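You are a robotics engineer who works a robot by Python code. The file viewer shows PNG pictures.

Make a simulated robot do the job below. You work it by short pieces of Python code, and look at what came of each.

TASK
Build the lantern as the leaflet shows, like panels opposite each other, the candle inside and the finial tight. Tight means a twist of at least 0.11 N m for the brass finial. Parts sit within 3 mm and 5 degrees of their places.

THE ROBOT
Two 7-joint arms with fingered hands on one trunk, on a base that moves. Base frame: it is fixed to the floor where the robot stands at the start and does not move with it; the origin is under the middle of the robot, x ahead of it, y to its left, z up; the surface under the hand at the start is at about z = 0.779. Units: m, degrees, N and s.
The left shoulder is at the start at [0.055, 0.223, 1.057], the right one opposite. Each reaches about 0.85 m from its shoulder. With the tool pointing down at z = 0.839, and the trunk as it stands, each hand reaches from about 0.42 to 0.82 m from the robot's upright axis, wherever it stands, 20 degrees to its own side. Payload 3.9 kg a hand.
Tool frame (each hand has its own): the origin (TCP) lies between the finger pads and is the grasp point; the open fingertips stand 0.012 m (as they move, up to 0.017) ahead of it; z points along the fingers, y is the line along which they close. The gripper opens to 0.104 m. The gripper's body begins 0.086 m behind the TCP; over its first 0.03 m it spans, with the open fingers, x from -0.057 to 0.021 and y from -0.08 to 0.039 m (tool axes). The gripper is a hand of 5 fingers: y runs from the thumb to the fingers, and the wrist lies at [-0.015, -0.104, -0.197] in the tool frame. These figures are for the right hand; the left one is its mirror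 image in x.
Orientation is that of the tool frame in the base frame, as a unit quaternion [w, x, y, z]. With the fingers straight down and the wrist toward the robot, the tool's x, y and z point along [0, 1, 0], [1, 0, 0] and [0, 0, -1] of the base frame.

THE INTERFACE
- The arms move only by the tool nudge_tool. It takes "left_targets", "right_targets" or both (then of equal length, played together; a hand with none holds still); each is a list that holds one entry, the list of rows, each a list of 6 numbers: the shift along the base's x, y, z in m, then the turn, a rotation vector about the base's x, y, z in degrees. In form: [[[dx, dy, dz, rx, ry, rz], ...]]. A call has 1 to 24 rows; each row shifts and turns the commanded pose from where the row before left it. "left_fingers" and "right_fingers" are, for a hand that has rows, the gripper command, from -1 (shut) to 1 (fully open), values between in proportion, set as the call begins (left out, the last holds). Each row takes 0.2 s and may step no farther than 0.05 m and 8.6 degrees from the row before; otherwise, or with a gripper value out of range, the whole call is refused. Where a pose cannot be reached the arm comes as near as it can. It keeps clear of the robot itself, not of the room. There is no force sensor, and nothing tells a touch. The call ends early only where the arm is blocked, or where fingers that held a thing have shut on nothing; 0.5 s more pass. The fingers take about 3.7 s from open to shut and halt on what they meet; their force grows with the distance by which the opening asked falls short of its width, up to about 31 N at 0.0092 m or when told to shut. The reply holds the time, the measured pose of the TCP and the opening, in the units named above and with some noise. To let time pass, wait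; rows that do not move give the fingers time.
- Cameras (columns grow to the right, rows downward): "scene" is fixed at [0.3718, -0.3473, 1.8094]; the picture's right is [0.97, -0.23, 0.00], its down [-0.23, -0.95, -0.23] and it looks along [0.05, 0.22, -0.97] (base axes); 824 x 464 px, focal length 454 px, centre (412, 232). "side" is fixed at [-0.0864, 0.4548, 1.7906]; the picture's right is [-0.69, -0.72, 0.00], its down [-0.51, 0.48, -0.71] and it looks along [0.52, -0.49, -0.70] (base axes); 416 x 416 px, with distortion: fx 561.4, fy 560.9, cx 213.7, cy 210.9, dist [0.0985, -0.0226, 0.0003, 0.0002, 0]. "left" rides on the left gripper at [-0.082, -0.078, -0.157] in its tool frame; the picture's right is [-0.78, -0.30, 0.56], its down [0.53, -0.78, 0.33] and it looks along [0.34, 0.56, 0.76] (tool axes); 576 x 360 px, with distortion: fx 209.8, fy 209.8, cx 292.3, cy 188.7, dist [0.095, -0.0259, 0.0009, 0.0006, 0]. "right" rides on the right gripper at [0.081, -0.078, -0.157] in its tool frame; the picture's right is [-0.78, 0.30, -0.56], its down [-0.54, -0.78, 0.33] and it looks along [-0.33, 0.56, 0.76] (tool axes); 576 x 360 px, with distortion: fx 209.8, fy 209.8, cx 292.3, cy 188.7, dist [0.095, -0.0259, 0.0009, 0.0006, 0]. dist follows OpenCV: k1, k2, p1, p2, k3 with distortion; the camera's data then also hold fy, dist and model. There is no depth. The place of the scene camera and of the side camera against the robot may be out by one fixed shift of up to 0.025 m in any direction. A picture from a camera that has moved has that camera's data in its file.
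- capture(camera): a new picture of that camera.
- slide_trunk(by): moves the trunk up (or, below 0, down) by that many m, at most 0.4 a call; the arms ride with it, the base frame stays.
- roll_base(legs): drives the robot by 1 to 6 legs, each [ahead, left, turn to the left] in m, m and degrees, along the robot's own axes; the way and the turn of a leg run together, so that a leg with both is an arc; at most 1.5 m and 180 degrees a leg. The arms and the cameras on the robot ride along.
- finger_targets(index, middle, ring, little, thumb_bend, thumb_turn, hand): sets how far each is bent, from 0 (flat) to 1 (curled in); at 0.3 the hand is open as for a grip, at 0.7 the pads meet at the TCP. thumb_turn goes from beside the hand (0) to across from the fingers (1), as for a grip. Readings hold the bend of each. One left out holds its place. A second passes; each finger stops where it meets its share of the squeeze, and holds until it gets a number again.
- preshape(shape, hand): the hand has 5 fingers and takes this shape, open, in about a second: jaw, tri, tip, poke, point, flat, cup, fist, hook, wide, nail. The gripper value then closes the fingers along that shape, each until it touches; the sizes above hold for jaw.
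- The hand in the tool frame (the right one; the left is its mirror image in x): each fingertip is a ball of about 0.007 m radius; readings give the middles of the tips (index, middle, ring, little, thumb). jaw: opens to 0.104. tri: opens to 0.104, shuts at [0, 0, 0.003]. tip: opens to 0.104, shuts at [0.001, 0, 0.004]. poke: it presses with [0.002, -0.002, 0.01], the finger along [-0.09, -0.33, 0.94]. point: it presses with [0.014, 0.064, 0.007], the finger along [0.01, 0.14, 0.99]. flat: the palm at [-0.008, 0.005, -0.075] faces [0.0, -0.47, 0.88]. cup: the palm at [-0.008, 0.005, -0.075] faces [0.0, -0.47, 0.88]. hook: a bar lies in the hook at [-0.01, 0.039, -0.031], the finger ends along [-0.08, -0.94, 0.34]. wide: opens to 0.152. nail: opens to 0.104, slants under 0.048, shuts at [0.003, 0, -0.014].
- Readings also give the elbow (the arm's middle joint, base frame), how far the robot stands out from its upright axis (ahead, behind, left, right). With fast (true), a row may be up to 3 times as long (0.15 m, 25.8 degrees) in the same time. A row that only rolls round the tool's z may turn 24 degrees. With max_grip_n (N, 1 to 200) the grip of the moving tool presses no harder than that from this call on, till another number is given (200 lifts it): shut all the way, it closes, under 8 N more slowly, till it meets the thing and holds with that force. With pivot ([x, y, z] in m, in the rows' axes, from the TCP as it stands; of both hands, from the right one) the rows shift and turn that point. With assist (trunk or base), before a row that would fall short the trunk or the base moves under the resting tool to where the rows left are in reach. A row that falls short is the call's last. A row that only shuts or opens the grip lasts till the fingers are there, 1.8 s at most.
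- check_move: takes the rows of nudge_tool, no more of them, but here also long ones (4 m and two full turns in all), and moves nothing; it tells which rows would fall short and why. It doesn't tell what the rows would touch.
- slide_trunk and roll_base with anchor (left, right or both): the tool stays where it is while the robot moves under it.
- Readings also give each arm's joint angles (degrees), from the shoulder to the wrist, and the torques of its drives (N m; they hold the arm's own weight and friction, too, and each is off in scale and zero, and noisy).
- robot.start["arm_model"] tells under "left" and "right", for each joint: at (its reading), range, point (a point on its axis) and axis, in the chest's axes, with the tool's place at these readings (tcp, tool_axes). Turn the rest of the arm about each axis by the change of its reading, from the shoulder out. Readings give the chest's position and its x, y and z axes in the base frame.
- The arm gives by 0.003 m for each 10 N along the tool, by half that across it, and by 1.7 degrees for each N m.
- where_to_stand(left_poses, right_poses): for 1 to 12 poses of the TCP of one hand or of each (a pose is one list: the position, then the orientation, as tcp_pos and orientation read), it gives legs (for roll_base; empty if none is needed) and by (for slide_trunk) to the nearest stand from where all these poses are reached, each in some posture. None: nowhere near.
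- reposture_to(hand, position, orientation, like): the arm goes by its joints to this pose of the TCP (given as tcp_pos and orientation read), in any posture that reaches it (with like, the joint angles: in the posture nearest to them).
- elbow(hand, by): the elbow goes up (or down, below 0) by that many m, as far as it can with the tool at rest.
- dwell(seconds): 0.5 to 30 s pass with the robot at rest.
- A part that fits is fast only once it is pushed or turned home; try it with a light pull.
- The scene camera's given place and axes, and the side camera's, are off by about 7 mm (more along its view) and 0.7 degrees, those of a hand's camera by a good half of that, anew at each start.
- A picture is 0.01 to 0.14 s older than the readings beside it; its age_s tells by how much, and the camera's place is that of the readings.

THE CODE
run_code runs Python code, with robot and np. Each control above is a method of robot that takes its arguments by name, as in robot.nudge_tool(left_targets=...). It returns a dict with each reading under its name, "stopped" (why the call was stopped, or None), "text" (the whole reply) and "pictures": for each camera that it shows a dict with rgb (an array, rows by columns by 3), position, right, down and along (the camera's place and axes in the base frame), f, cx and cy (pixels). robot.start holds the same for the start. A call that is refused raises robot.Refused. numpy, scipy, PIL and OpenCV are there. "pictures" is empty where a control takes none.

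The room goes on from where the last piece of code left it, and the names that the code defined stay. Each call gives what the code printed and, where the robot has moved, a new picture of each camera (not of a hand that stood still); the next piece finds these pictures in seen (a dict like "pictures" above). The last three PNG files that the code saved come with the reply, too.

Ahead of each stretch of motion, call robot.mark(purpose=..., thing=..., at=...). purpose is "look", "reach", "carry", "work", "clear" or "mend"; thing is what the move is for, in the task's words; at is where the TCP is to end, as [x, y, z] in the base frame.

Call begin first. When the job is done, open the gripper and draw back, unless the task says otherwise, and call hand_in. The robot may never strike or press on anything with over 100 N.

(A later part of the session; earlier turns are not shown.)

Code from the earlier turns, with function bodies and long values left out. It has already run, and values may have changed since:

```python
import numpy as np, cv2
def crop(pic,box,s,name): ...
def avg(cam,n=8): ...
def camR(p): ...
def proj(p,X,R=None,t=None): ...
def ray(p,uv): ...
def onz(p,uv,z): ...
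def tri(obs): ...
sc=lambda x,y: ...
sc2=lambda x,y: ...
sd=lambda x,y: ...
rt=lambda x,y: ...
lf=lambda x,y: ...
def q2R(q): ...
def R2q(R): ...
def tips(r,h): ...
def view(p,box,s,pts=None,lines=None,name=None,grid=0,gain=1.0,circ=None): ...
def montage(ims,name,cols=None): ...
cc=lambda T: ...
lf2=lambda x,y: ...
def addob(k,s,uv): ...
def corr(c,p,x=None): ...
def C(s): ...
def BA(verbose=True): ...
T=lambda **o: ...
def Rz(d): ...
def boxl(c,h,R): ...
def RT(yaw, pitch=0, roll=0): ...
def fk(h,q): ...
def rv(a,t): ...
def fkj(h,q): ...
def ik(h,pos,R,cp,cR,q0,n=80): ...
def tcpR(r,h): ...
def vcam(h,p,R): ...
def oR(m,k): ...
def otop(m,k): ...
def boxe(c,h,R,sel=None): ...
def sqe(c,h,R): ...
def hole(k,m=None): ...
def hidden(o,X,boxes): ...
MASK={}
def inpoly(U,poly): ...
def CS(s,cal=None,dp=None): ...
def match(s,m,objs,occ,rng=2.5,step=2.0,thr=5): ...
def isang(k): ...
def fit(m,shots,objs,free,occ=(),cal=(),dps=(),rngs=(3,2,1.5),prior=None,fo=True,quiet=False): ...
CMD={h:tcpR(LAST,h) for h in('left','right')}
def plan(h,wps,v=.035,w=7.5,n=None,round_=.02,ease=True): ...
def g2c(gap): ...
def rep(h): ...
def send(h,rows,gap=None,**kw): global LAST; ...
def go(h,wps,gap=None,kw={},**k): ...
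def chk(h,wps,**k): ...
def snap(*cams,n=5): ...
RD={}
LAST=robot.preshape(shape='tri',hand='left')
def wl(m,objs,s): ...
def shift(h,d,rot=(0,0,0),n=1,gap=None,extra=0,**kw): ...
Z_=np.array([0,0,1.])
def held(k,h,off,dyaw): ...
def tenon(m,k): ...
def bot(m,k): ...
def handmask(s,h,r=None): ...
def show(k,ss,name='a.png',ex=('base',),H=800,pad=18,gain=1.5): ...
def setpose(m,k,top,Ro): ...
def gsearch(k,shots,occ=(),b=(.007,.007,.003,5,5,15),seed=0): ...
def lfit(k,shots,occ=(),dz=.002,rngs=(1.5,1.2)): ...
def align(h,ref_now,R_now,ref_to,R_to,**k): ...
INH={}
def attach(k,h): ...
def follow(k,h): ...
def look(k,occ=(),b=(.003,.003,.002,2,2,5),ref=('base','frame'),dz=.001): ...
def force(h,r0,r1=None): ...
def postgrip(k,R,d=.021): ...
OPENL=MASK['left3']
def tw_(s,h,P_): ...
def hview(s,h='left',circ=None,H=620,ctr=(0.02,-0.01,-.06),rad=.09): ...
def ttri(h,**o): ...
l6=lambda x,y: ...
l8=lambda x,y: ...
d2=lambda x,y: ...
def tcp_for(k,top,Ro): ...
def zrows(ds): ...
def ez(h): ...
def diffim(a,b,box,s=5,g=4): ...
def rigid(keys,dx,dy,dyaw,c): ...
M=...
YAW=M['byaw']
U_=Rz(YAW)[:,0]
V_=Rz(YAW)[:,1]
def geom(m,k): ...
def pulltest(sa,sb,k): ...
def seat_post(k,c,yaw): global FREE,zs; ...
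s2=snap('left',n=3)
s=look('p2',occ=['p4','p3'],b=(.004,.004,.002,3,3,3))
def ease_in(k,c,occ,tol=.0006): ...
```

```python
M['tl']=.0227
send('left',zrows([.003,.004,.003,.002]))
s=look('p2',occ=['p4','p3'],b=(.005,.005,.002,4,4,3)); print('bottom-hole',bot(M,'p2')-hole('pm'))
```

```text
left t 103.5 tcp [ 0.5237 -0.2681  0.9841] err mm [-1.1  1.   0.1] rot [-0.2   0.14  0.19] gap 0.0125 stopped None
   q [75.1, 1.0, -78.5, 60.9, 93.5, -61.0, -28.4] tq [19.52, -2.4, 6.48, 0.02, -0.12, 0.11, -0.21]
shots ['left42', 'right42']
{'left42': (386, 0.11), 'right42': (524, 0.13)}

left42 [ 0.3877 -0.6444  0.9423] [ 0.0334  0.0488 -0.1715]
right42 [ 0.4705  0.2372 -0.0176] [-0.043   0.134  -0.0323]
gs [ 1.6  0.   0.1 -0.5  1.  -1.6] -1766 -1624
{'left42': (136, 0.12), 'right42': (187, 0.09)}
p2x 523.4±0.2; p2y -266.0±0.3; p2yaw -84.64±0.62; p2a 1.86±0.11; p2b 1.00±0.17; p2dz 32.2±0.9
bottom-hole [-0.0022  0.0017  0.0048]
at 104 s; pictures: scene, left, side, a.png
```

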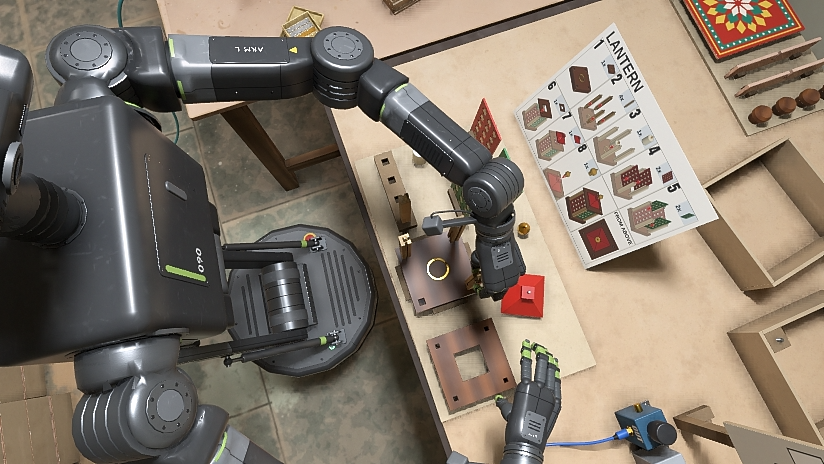

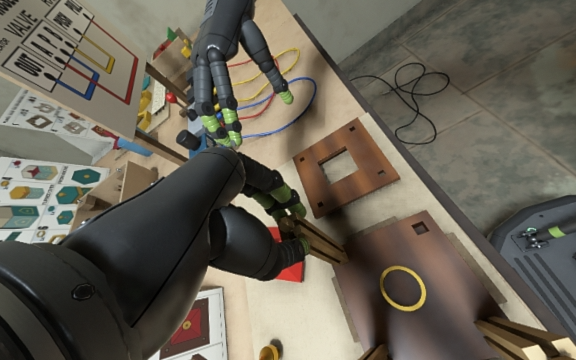

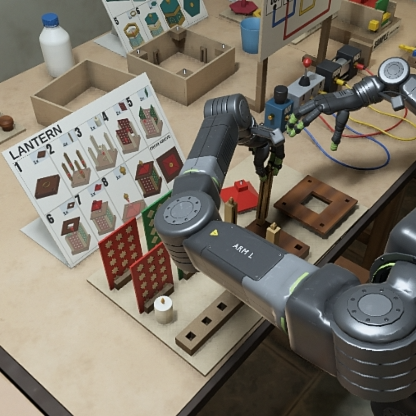

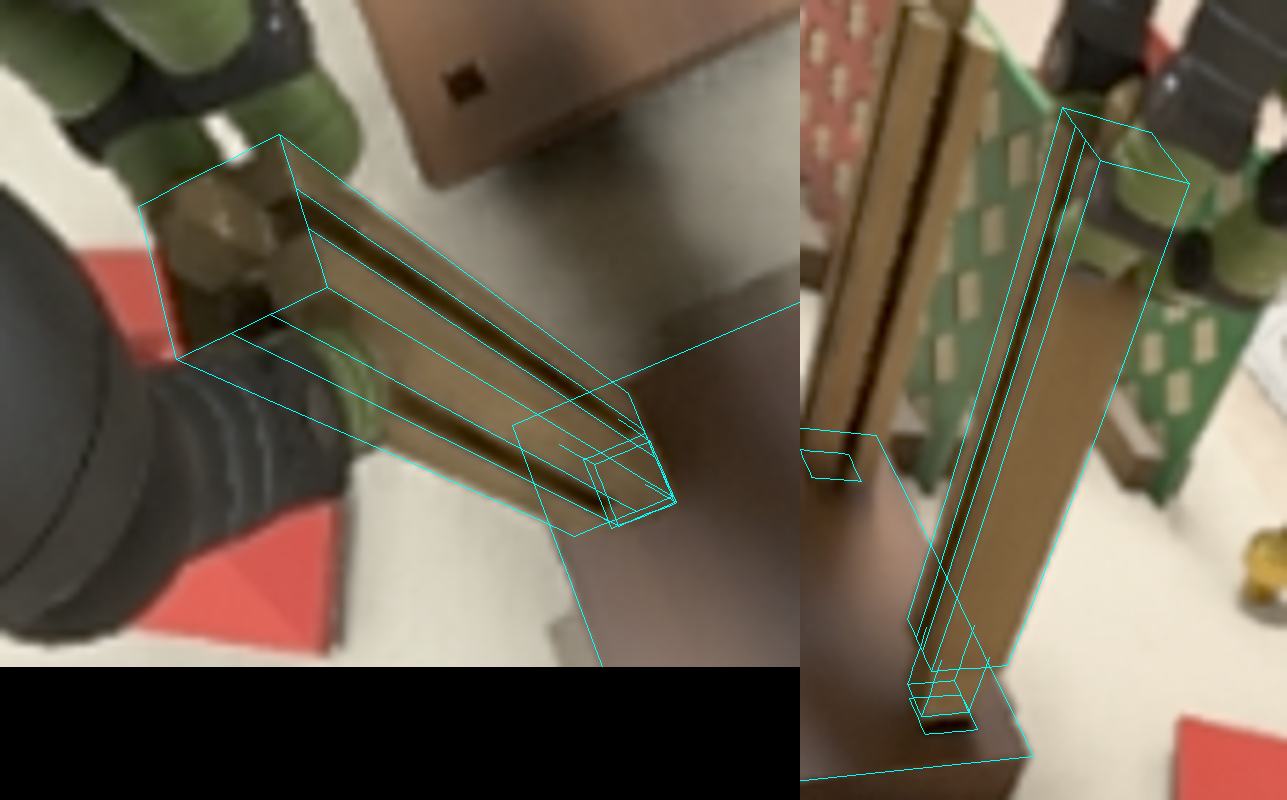

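```python
align('left',bot(M,'p2'),oR(M,'p2'),hole('pm')+Z_*.003,Rz(YAW-90),v=.004,w=1.2)
s=look('p2',occ=['p4','p3'],b=(.004,.004,.002,3,3,3)); print('bottom-hole',bot(M,'p2')-hole('pm'))
```

```text
move [ 7.2  1.5 -1.7] [-1.2  1.8 -0.4]
left t 104.8 tcp [ 0.5308 -0.2673  0.9823] err mm [-1.1  0.3  0. ] rot [-0.15 -0.19  0.53] gap 0.0125 stopped None
   q [74.4, 0.2, -76.9, 57.0, 95.6, -62.1, -31.9] tq [19.93, -2.86, 6.06, 0.63, -0.03, 0.2, -0.14]
shots ['left43', 'right43']
{'left43': (407, 0.1), 'right43': (529, 0.14)}

left43 [ 0.2774 -0.0137  0.3668] [-0.0861 -0.0094 -0.0938]
right43 [ 0.5404  0.269  -0.0457] [-0.0326  0.1442 -0.0309]
gs [ 0.2  0.5  0.4 -0.4  0.2 -0.2] -1833 -1824
{'left43': (142, 0.11), 'right43': (184, 0.11)}
p2x 531.0±0.2; p2y -264.7±0.3; p2yaw -84.75±0.59; p2a 0.12±0.10; p2b -0.14±0.16; p2dz 30.2±0.9
bottom-hole [ 0.0005 -0.001   0.0027]
at 105 s; pictures: scene, left, side, a.png
```

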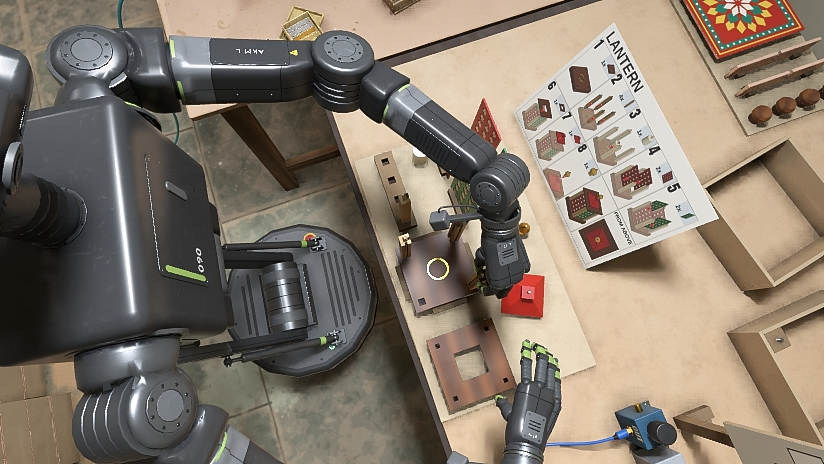

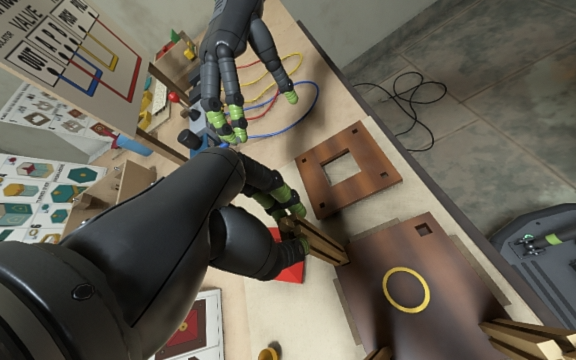

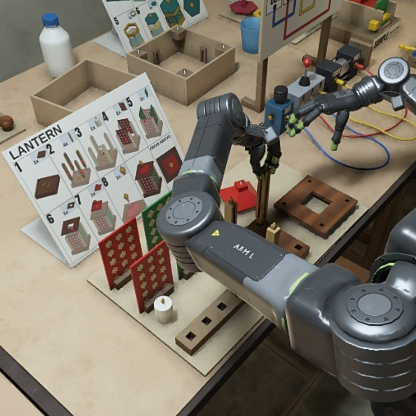

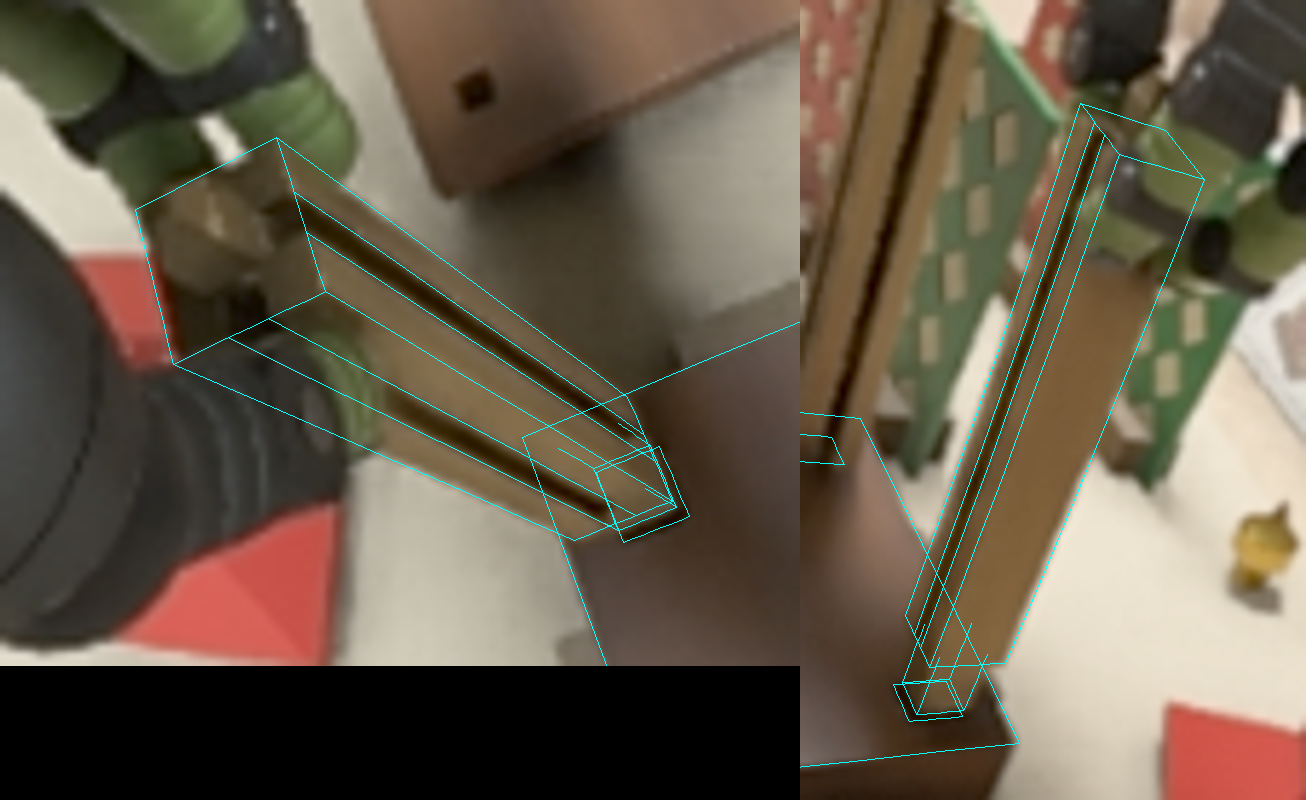

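```python
def fine(k,c,occ,hgt=.0017):
    e=bot(M,k)-hole(c); d=np.r_[-e[:2],min(-.0005,hgt-e[2])]
    shift('left',d,n=max(2,int(abs(d[2])/.003)))
    look(k,occ=occ,b=(.003,.003,.0015,2,2,3)); e=bot(M,k)-hole(c); print('bottom-hole',e); return e
def enter(k,c,occ):
    F0=LAST; z0=ez('left'); e=bot(M,k)-hole(c)
    send('left',[[-e[0]*.7,-e[1]*.7,-.0007,0,0,0]]+zrows([-(e[2]+.003)/2]*2)); F=force('left',F0); print('give',ez('left')-z0)
    look(k,occ=occ,b=(.003,.003,.0015,2,2,3)); e=bot(M,k)-hole(c); print('bottom-hole',e); return F[2]<3.5 and e[2]<-.002
e=fine('p2','pm',['p4','p3'])
if np.abs(e[:2]).max()<.0007: print(enter('p2','pm',['p4','p3']))
```

```text
left t 105.4 tcp [ 0.5309 -0.2669  0.9818] err mm [-0.6 -0.3  0.5] rot [-0.16 -0.19  0.42] gap 0.0125 stopped None
   q [74.4, 0.2, -76.9, 57.1, 95.6, -62.1, -32.0] tq [19.15, -2.21, 5.85, 0.71, -0.05, 0.27, -0.16]
shots ['left44', 'right44']
{'left44': (409, 0.11), 'right44': (529, 0.14)}

left44 [ 0.1687 -0.1132  0.4449] [-0.0494 -0.0366 -0.0891]
right44 [ 0.505   0.2678 -0.056 ] [-0.036   0.1253 -0.0293]
gs [ 0.1 -0.2  0.6 -0.1 -0.1 -0.7] -1828 -1814
{'left44': (144, 0.13), 'right44': (188, 0.1)}
p2x 531.2±0.2; p2y -264.7±0.3; p2yaw -85.02±0.59; p2a 0.16±0.11; p2b -0.10±0.16; p2dz 29.7±0.9
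bottom-hole [ 0.0008 -0.0007  0.0023]
at 105 s; pictures: scene, side, a.png
```

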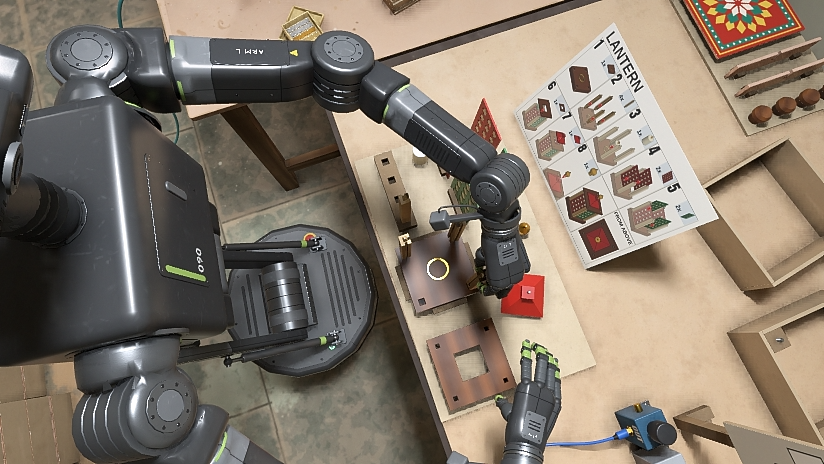

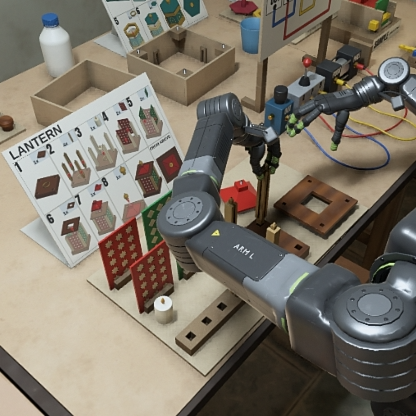

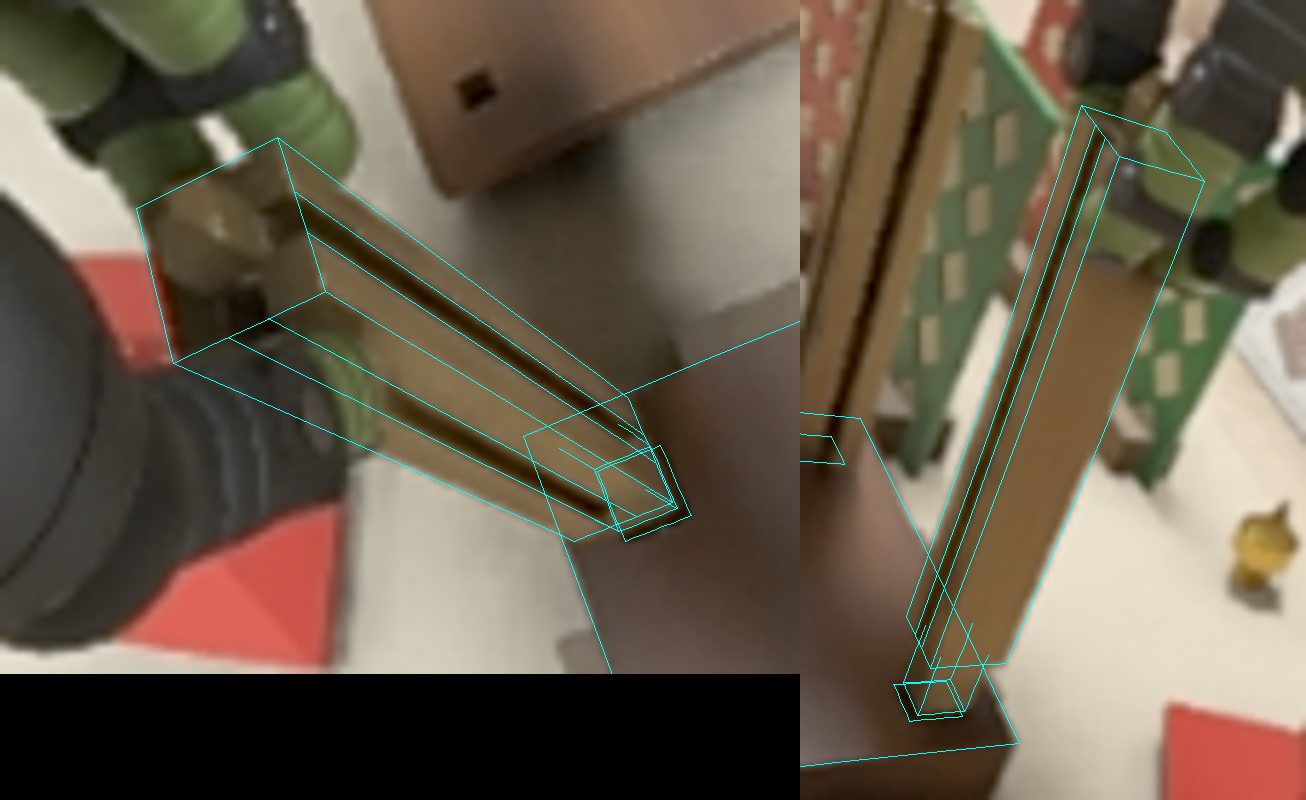

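```python
e=fine('p2','pm',['p4','p3'])
if np.abs(e[:2]).max()<.0007: ok=enter('p2','pm',['p4','p3']); print(ok)
```

```text
left t 105.9 tcp [ 0.5321 -0.2652  0.9793] err mm [ 1.5  0.7 -1.4] rot [-0.16 -0.19  0.42] gap 0.0125 stopped None
   q [74.2, 0.5, -76.9, 57.4, 95.5, -62.0, -32.0] tq [19.4, -2.61, 5.69, 0.72, 0.02, 0.29, -0.15]
shots ['left45', 'right45']
{'left45': (403, 0.11), 'right45': (527, 0.13)}

left45 [ 0.2544 -0.9722 -0.0478] [ 0.1416  0.0353 -0.2167]
right45 [ 0.4669  0.2775 -0.1023] [-0.033   0.1361 -0.0273]
gs [-1.5 -0.7  1.5 -0.3  0.1 -0.8] -1802 -1196
{'left45': (138, 0.12), 'right45': (188, 0.11)}
p2x 530.9±0.2; p2y -263.8±0.3; p2yaw -85.09±0.62; p2a 0.10±0.10; p2b -0.21±0.16; p2dz 28.5±0.8
bottom-hole [ 0.0003 -0.0002  0.001 ]
left t 106.9 tcp [ 0.5323 -0.2652  0.975 ] err mm [ 1.9  0.6 -1. ] rot [-0.16 -0.19  0.42] gap 0.0125 stopped None
   q [73.8, 0.4, -77.0, 57.0, 95.3, -61.7, -32.4] tq [18.9, -3.11, 5.99, 0.0, -0.03, 0.22, -0.25]
   ext F [-1.2  0.1  0.5] T [-0.01 -0.2   0.22]
give 0.00037666910257139197
shots ['left46', 'right46']
{'left46': (408, 0.1), 'right46': (523, 0.13)}

left46 [ 0.4167 -0.5843 -0.182 ] [ 0.0774  0.0765 -0.19  ]
right46 [ 0.4531  0.2218 -0.1041] [-0.0436  0.1427 -0.027 ]
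gs [-0.4  0.9 -1.4 -0.3  0.  -0.3] -1807 -1718
{'left46': (141, 0.1), 'right46': (185, 0.11)}
p2x 530.7±0.2; p2y -263.0±0.3; p2yaw -84.82±0.59; p2a 0.02±0.11; p2b -0.37±0.16; p2dz 22.4±0.8
bottom-hole [-0.0001  0.0001 -0.0051]
True
at 107 s; pictures: scene, left, side, a.png
```

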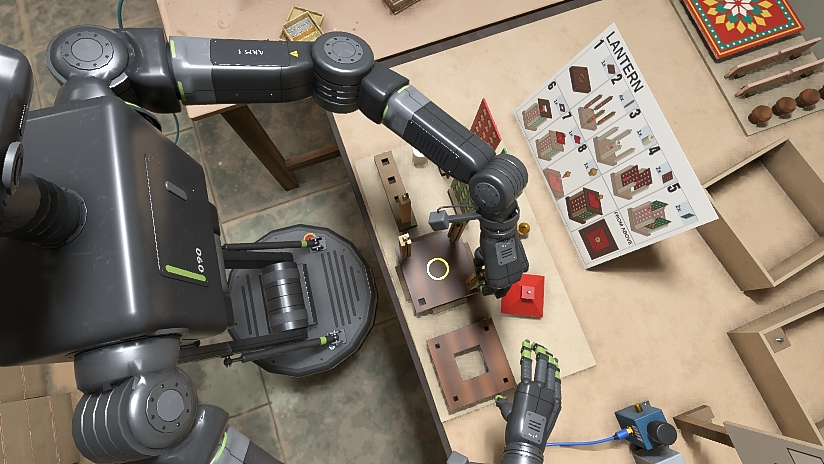

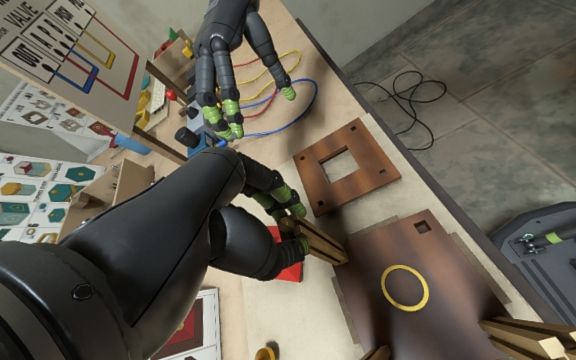

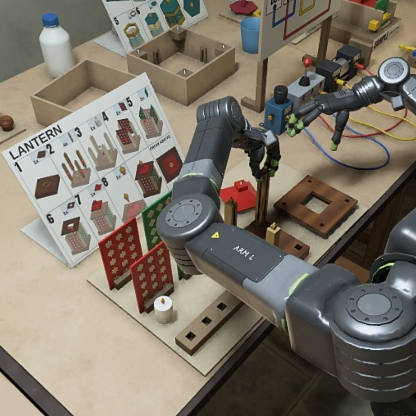

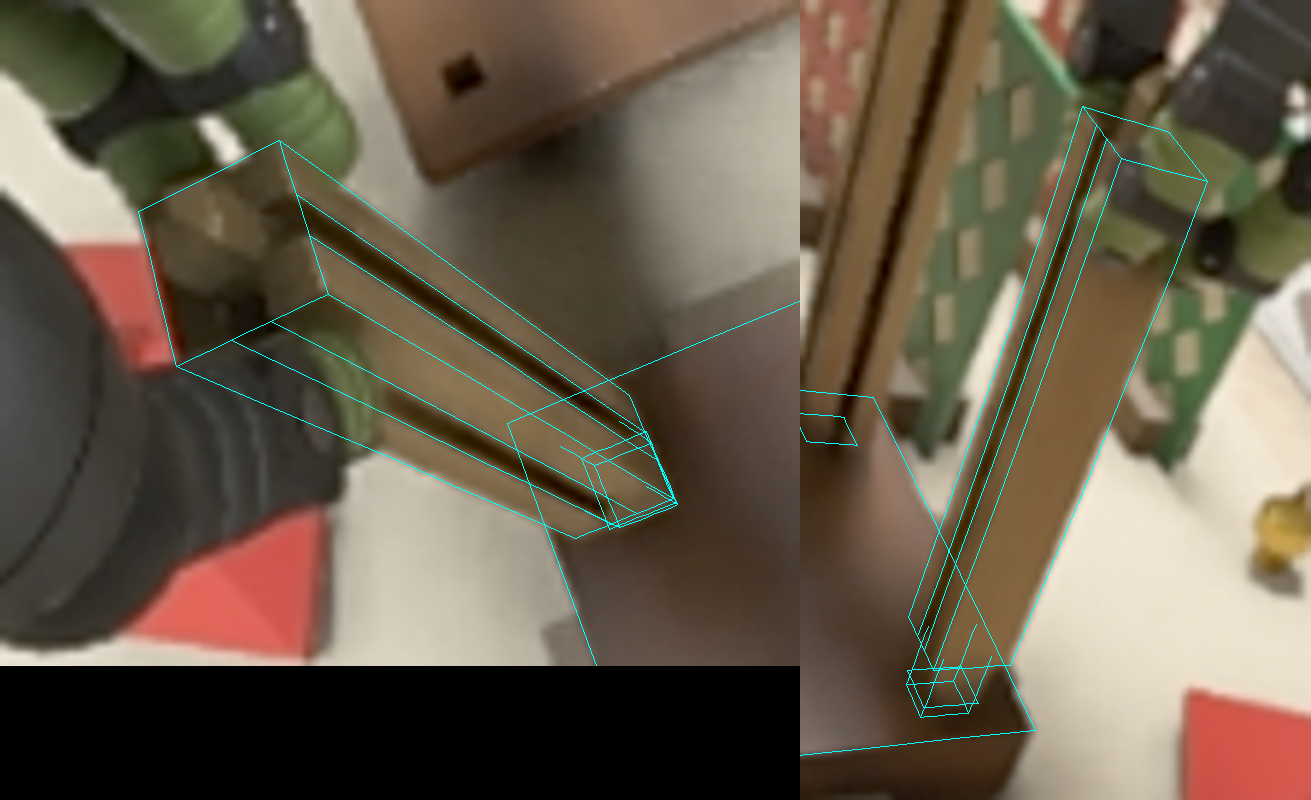

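```python
FREE=LAST; z0=ez('left')
robot.mark(purpose='work',thing='post',at=list(tcpR(LAST,'left')[0]-Z_*.018))
send('left',[[0,-.0005,-.003,0,0,0],[0,-.0004,-.005,0,0,0]]+zrows([-.005,-.005,-.004,-.002,-.001])); force('left',FREE); print('give',ez('left')-z0)
zs=tcpR(LAST,'left')[0][2]
sa=look('p2',occ=['p4','p3'],b=(.003,.003,.003,2,2,3),dz=.002); print('bottom-hole',bot(M,'p2')-hole('pm'))
up=zs+.005-CMD['left'][0][2]
send('left',zrows(up*np.array([.3,.3,.2,.1,.1]))); force('left',FREE); print('rise',tcpR(LAST,'left')[0][2]-zs)
sb=look('p2',occ=['p4','p3'],b=(.003,.003,.003,2,2,3),dz=.002); print('bottom-hole',bot(M,'p2')-hole('pm'))
diffim(sa[1],sb[1],(40,40,290,270),4).save('a.png')
```

```text
left t 108.6 tcp [ 0.5308 -0.2668  0.958 ] err mm [ 0.4 -0.1  7. ] rot [-0.37 -0.44  0.44] gap 0.0126 stopped None
   q [71.9, -0.5, -76.9, 55.0, 94.7, -60.5, -34.5] tq [14.29, -2.91, 1.95, -1.13, -0.81, -0.38, -0.33]
   ext F [ 0.3  1.9 10.7] T [-0.18 -0.   -0.02]
give 0.008000000000000007
shots ['left47', 'right47']
{'left47': (425, 0.1), 'right47': (516, 0.13)}

left47 [ 0.6365 -0.1592 -0.0281] [-0.0004  0.0678 -0.2026]
right47 [ 0.5854  0.145  -0.1654] [-0.0285  0.132  -0.0243]
gs [ 1.8  0.4 -0.2  0.6  0.3 -0.2] -1789 -1241
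{'left47': (142, 0.1), 'right47': (172, 0.11)}
p2x 531.0±0.2; p2y -264.3±0.3; p2yaw -85.41±0.66; p2a 0.01±0.12; p2b 0.08±0.16; p2dz 5.2±0.7
bottom-hole [ 0.0001  0.0001 -0.0223]
left t 110.5 tcp [ 0.5298 -0.2654  0.9639] err mm [-0.6  1.3  0.9] rot [-0.15 -0.31  0.54] gap 0.0125 stopped None
   q [73.1, 0.2, -78.3, 56.3, 95.9, -60.3, -33.3] tq [19.54, -2.39, 5.79, 0.66, 0.0, 0.21, -0.18]
   ext F [ 1.3 -0.8 -0.9] T [ 0.03  0.21 -0.19]
rise 0.005900000000000016
shots ['left48', 'right48']
{'left48': (417, 0.1), 'right48': (522, 0.13)}

left48 [ 0.5034 -0.4888  0.5172] [ 0.0521  0.0625 -0.163 ]
right48 [ 0.5383  0.2384 -0.0933] [-0.0294  0.1384 -0.0247]
gs [-0.4 -1.1 -2.6 -0.5 -0.6 -0.7] -1792 -1510
{'left48': (138, 0.11), 'right48': (170, 0.14)}
p2x 529.7±0.2; p2y -264.0±0.3; p2yaw -85.57±0.67; p2a 0.45±0.11; p2b -0.12±0.16; p2dz 7.8±0.8
bottom-hole [ 0.0001 -0.0001 -0.0197]
at 111 s; pictures: scene, left, side, a.png
```

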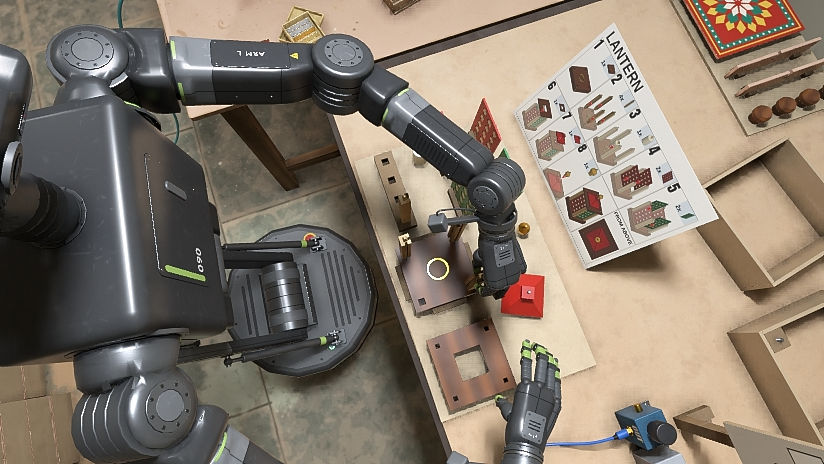

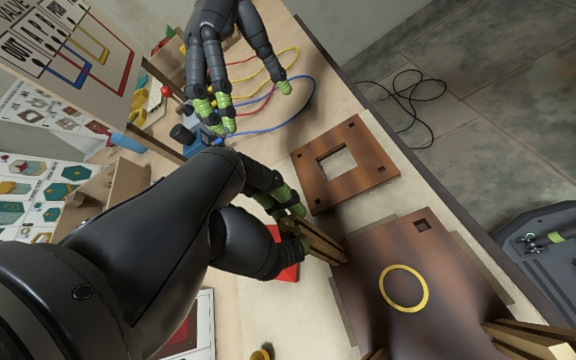

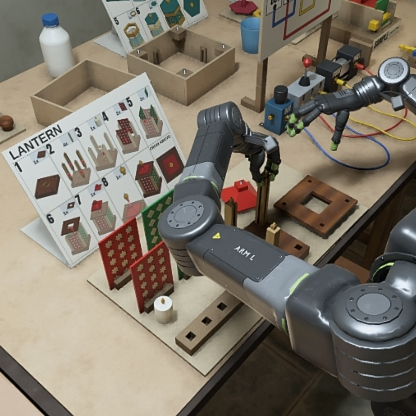

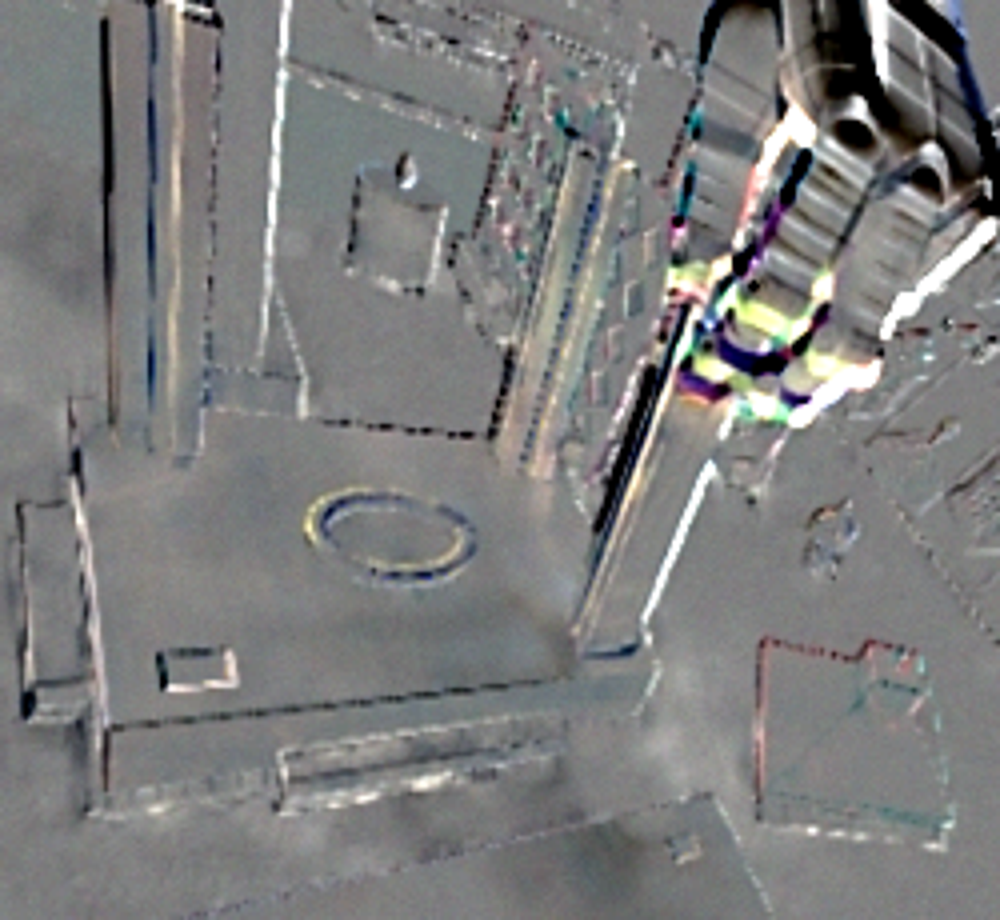

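```python
send('left',zrows([-.004,-.004,-.002])); force('left',FREE)
robot.mark(purpose='clear',thing='post',at=list(tcpR(LAST,'left')[0]+Z_*.05))
send('left',zrows([.003,.002,0,0]),gap=.044)
setpose(M,'p2',hole('pm')+Z_*M['plen'],Rz(YAW-90)); M['p2bot']=0
Rq=RT(YAW,0,-14); setpose(M,'p1',otop(M,'p1'),Rz(YAW)); g=postgrip('p1',Rq,d=.013); p0=CMD['left'][0].copy()
INH['p1']=(Rq.T@(otop(M,'p1')-g),Rq.T@Rz(YAW))
tgt,Rt=tcp_for('p1',hole('mm')+Z_*(M['plen']+M['tl']+.006),Rz(YAW))
wps=[(p0+Z_*.06,None),(g+Z_*.064,Rq),(g,Rq)]
chk('left',wps+[(g+Z_*.06,Rq),(tgt+Z_*.02,Rt),(tgt-Z_*.04,Rt)])
robot.mark(purpose='reach',thing='post',at=list(g))
go('left',wps,v=.028,round_=.018)
s=snap('left'); MASK[s[0]]=OPENL
view(CS(s[0]),(240,130,440,320),5,lines=wl(M,['p1','p2','p3'],s[0]),circ=cc(tips(LAST,'left')[[0,1,4]]),name='a.png',gain=1.5)
```

```text
left t 111.5 tcp [ 0.5298 -0.2662  0.9572] err mm [-0.6  0.5  4.2] rot [-0.27 -0.32  0.43] gap 0.0133 stopped None
   q [72.4, -0.2, -78.2, 55.5, 95.7, -59.9, -34.2] tq [15.95, -3.02, 3.32, -0.56, -0.56, -0.28, -0.24]
   ext F [0.6 1.2 6.6] T [-0.26  0.02 -0.08]
left t 112.8 tcp [ 0.5295 -0.266   0.9577] err mm [-0.9  0.7 -0.3] rot [-0.15 -0.31  0.54] gap 0.0411 stopped None
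   q [72.5, 0.0, -78.2, 55.9, 95.5, -60.0, -33.7] tq [19.39, -3.35, 5.72, 0.28, 0.02, 0.18, -0.19]
24 every row is in reach
left fingertips at the last pose, as now bent (base frame): [[0.45, -0.279, 0.945], [0.449, -0.262, 0.94], [0.411, -0.235, 0.997], [0.408, -0.222, 1.0], [0.391, -0.276, 0.943]]
left t 117.0 tcp [ 0.4299 -0.079   0.9525] err mm [-0.5  0.5 -0.5] rot [ 0.18 -0.01  0.17] gap 0.0429 stopped None
   q [65.0, 35.5, -87.8, 126.6, 27.8, -84.0, 101.5] tq [14.11, -0.99, 5.94, 0.58, -1.35, -0.26, -0.21]
shots ['left49']
at 117 s; pictures: scene, left, side, a.png
```

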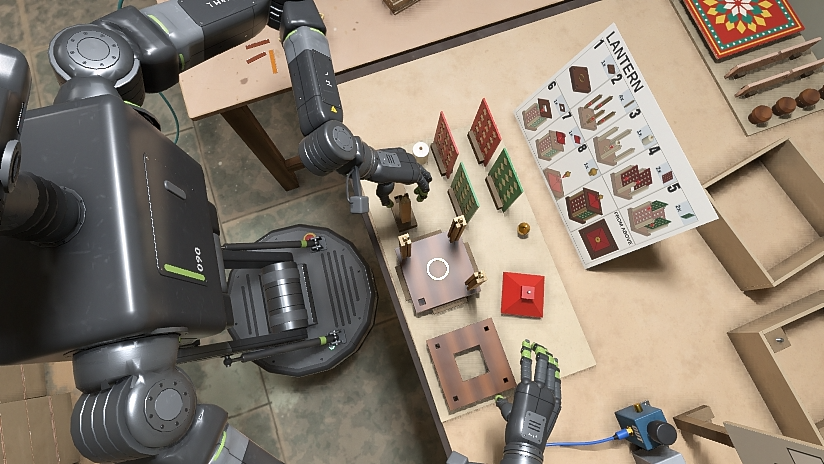

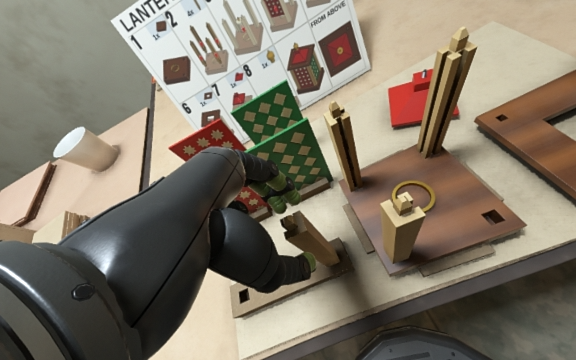

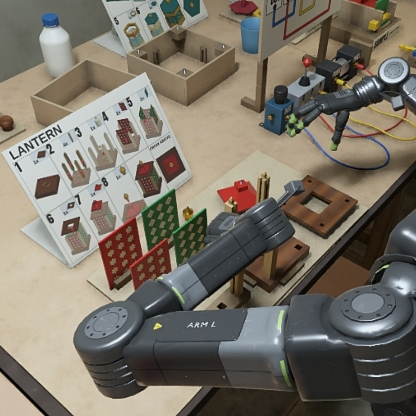

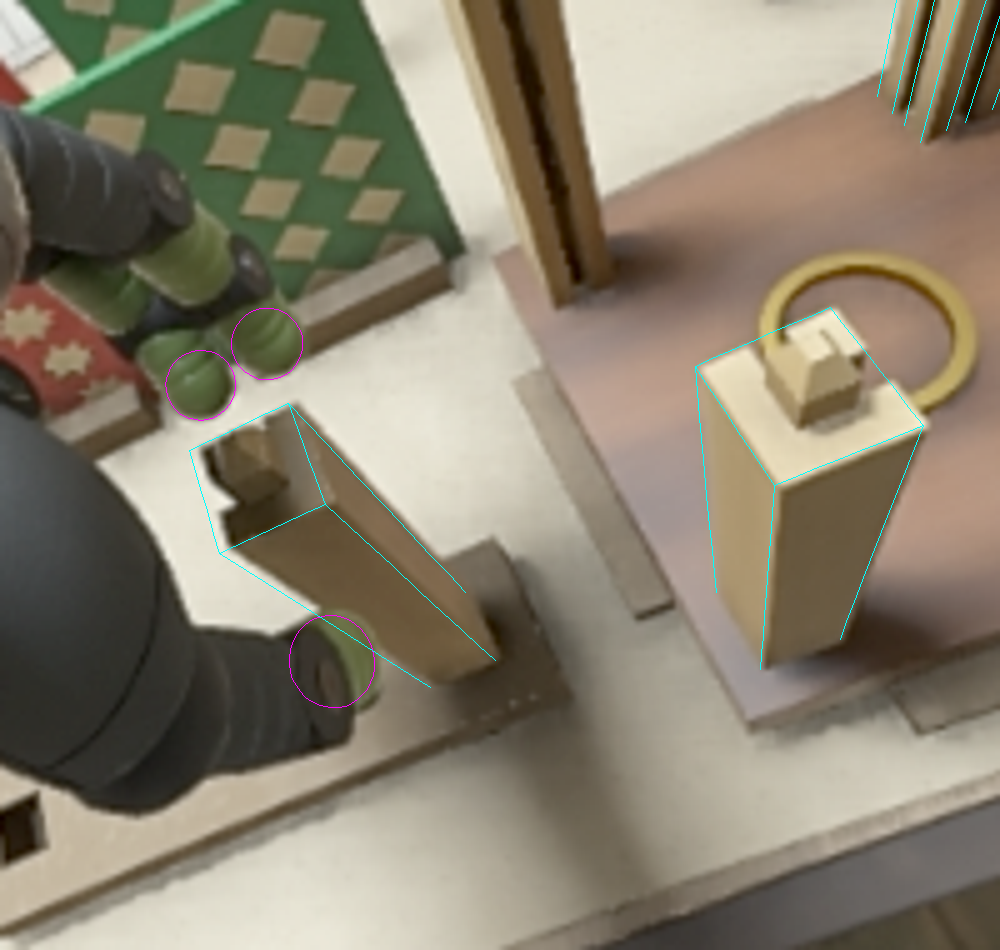

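```python
shift('left',[.0008,-.0016,0],gap=0,extra=5,max_grip_n=13); print(LAST['left_fingertips'])
p0=CMD['left'][0].copy(); mid=(hole('mp')+hole('pp'))/2; zc=p0[2]+.062
robot.mark(purpose='carry',thing='post',at=list(tgt-Z_*.029))
wps=[(p0+Z_*.05,Rq),(np.r_[mid[:2],zc]+V_*.03,Rq),(np.r_[mid[:2],zc]-V_*.03-U_*.005,Rq),(np.r_[tgt[:2],zc-.008],Rt),(tgt,Rt)]
go('left',wps,v=.022,round_=.018)
print(LAST['left_fingertips']); M['p1bot']=1
OC=['p2','p3','p4']
s=look('p1',occ=OC,b=(.005,.005,.002,3,3,4)); print('bottom-hole',bot(M,'p1')-hole('mm'))
```

```text
left t 118.7 tcp [ 0.4293 -0.081   0.9544] err mm [-1.9  0.1  1.4] rot [ 0.11 -0.1   0.18] gap 0.0146 stopped None
   q [65.1, 35.2, -87.7, 126.5, 27.8, -84.2, 101.5] tq [13.9, -0.16, 5.93, 0.42, -1.32, -0.22, -0.14]
[[-0.0085, 0.0151, 0.0032], [0.0088, 0.016, 0.0043], [0.025, -0.0072, -0.0593], [0.0358, -0.0078, -0.0652], [-0.0001, -0.0146, 0.0031]]
left t 122.3 tcp [ 0.4199 -0.2726  0.9878] err mm [-1.5 -0.1  1.3] rot [ 0.11 -0.1   0.18] gap 0.0138 stopped None
   q [70.8, -0.6, -88.1, 103.8, 32.1, -95.3, 108.6] tq [15.26, -3.03, 6.41, 0.01, -1.34, -0.25, -0.27]
[[-0.0085, 0.0151, 0.0032], [0.0085, 0.0157, 0.0041], [0.0249, -0.0049, -0.0656], [0.0373, -0.006, -0.0709], [-0.0001, -0.0146, 0.0031]]
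shots ['left50', 'right50']
{'left50': (411, 0.16), 'right50': (340, 0.14)}

left50 [ 0.0604  0.2637 -0.4591] [-0.0925 -0.0582 -0.1612]
right50 [0.5859 0.2692 0.0278] [-0.0358  0.1185  0.0065]
gs [ 1.9 -0.7 -0.4  1.3  0.6 -4. ] -949 -773
{'left50': (58, 0.11), 'right50': (112, 0.1)}
p1x 420.8±0.3; p1y -273.8±0.4; p1yaw 3.57±0.37; p1a 1.21±0.23; p1b 0.69±0.14; p1dz 33.9±0.6
bottom-hole [-0.001   0.0036  0.0065]
at 122 s; pictures: scene, left, side, a.png
```

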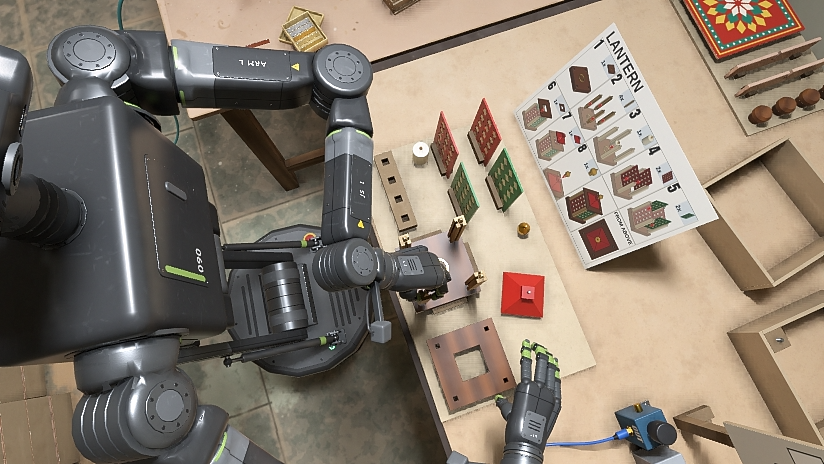

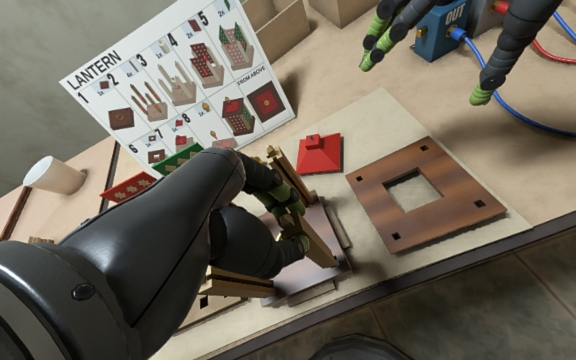

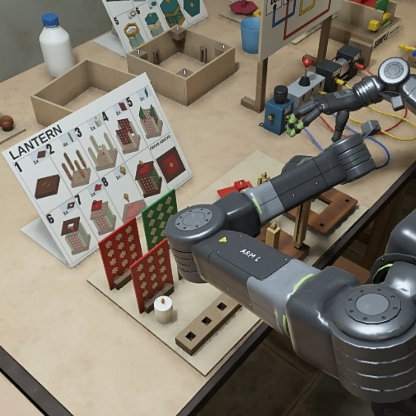

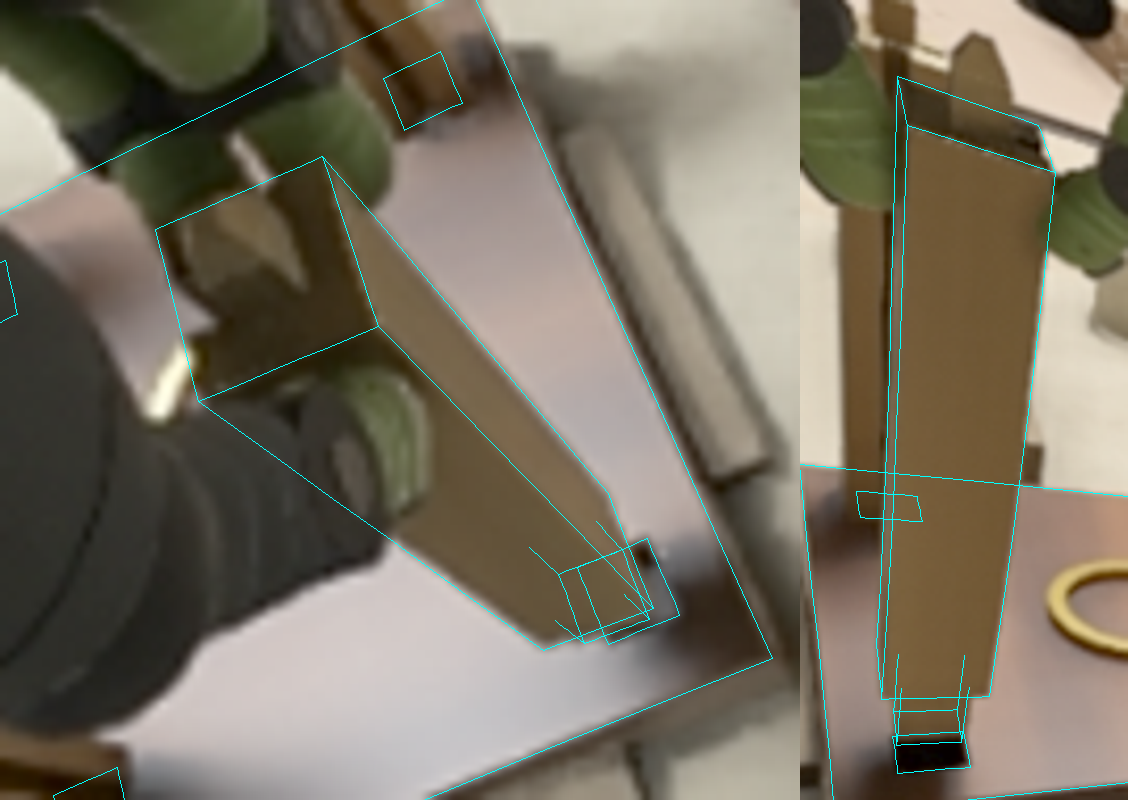

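```python
align('left',bot(M,'p1'),oR(M,'p1'),hole('mm')+Z_*.003,Rz(YAW),v=.004,w=1.2)
s=look('p1',occ=OC,b=(.003,.003,.0015,2,2,2)); e=bot(M,'p1')-hole('mm'); print('bottom-hole',e)
if np.abs(e[:2]).max()>=.0007: e=fine('p1','mm',OC)
ok=False
if np.abs(e[:2]).max()<.0007: ok=enter('p1','mm',OC)
print(ok)
```

```text
move [-1.2 -0.3 -3.5] [-1.2 -0.8  1.4]
left t 123.2 tcp [ 0.4195 -0.2714  0.9824] err mm [-0.8  1.4 -0.6] rot [ 0.39 -0.22  0.28] gap 0.0138 stopped None
   q [69.9, -0.4, -88.8, 104.4, 30.0, -95.7, 110.7] tq [14.96, -3.53, 6.24, 0.29, -1.36, -0.39, -0.18]
shots ['left51', 'right51']
{'left51': (415, 0.14), 'right51': (353, 0.14)}

left51 [ 0.5646  0.1157 -0.2364] [-0.0375  0.1804  0.1088]
right51 [ 0.6284  0.2557 -0.0881] [-0.0539  0.1249 -0.0027]
gs [ 0.3 -0.1  0.9 -0.4  0.5 -1.2] -869 -794
{'left51': (56, 0.09), 'right51': (107, 0.09)}
p1x 420.4±0.2; p1y -272.7±0.4; p1yaw 4.47±0.37; p1a 0.05±0.23; p1b 0.16±0.13; p1dz 29.3±0.5
bottom-hole [0.0004 0.0013 0.0018]
left t 124.0 tcp [ 0.4189 -0.2737  0.9812] err mm [-1.   0.4 -1.3] rot [ 0.31 -0.31  0.29] gap 0.0135 stopped None
   q [69.8, -0.8, -88.9, 104.2, 29.8, -95.8, 110.8] tq [14.73, -3.94, 6.37, -0.04, -1.33, -0.34, -0.17]
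shots ['left52', 'right52']
{'left52': (415, 0.14), 'right52': (347, 0.14)}

left52 [-0.0257  0.2587  0.0511] [-0.081  -0.1472 -0.1434]
right52 [ 0.6252  0.2199 -0.0821] [-0.0469  0.1173  0.0064]
gs [-2.1 -1.8 -0.2  0.9 -1.1 -2. ] -876 -850
{'left52': (58, 0.09), 'right52': (113, 0.09)}
p1x 419.2±0.3; p1y -275.4±0.4; p1yaw 4.89±0.35; p1a 0.34±0.23; p1b -0.46±0.15; p1dz 27.9±0.5
bottom-hole [ 0.0009 -0.0004  0.0004]
False
at 124 s; pictures: scene, left, side, a.png
```

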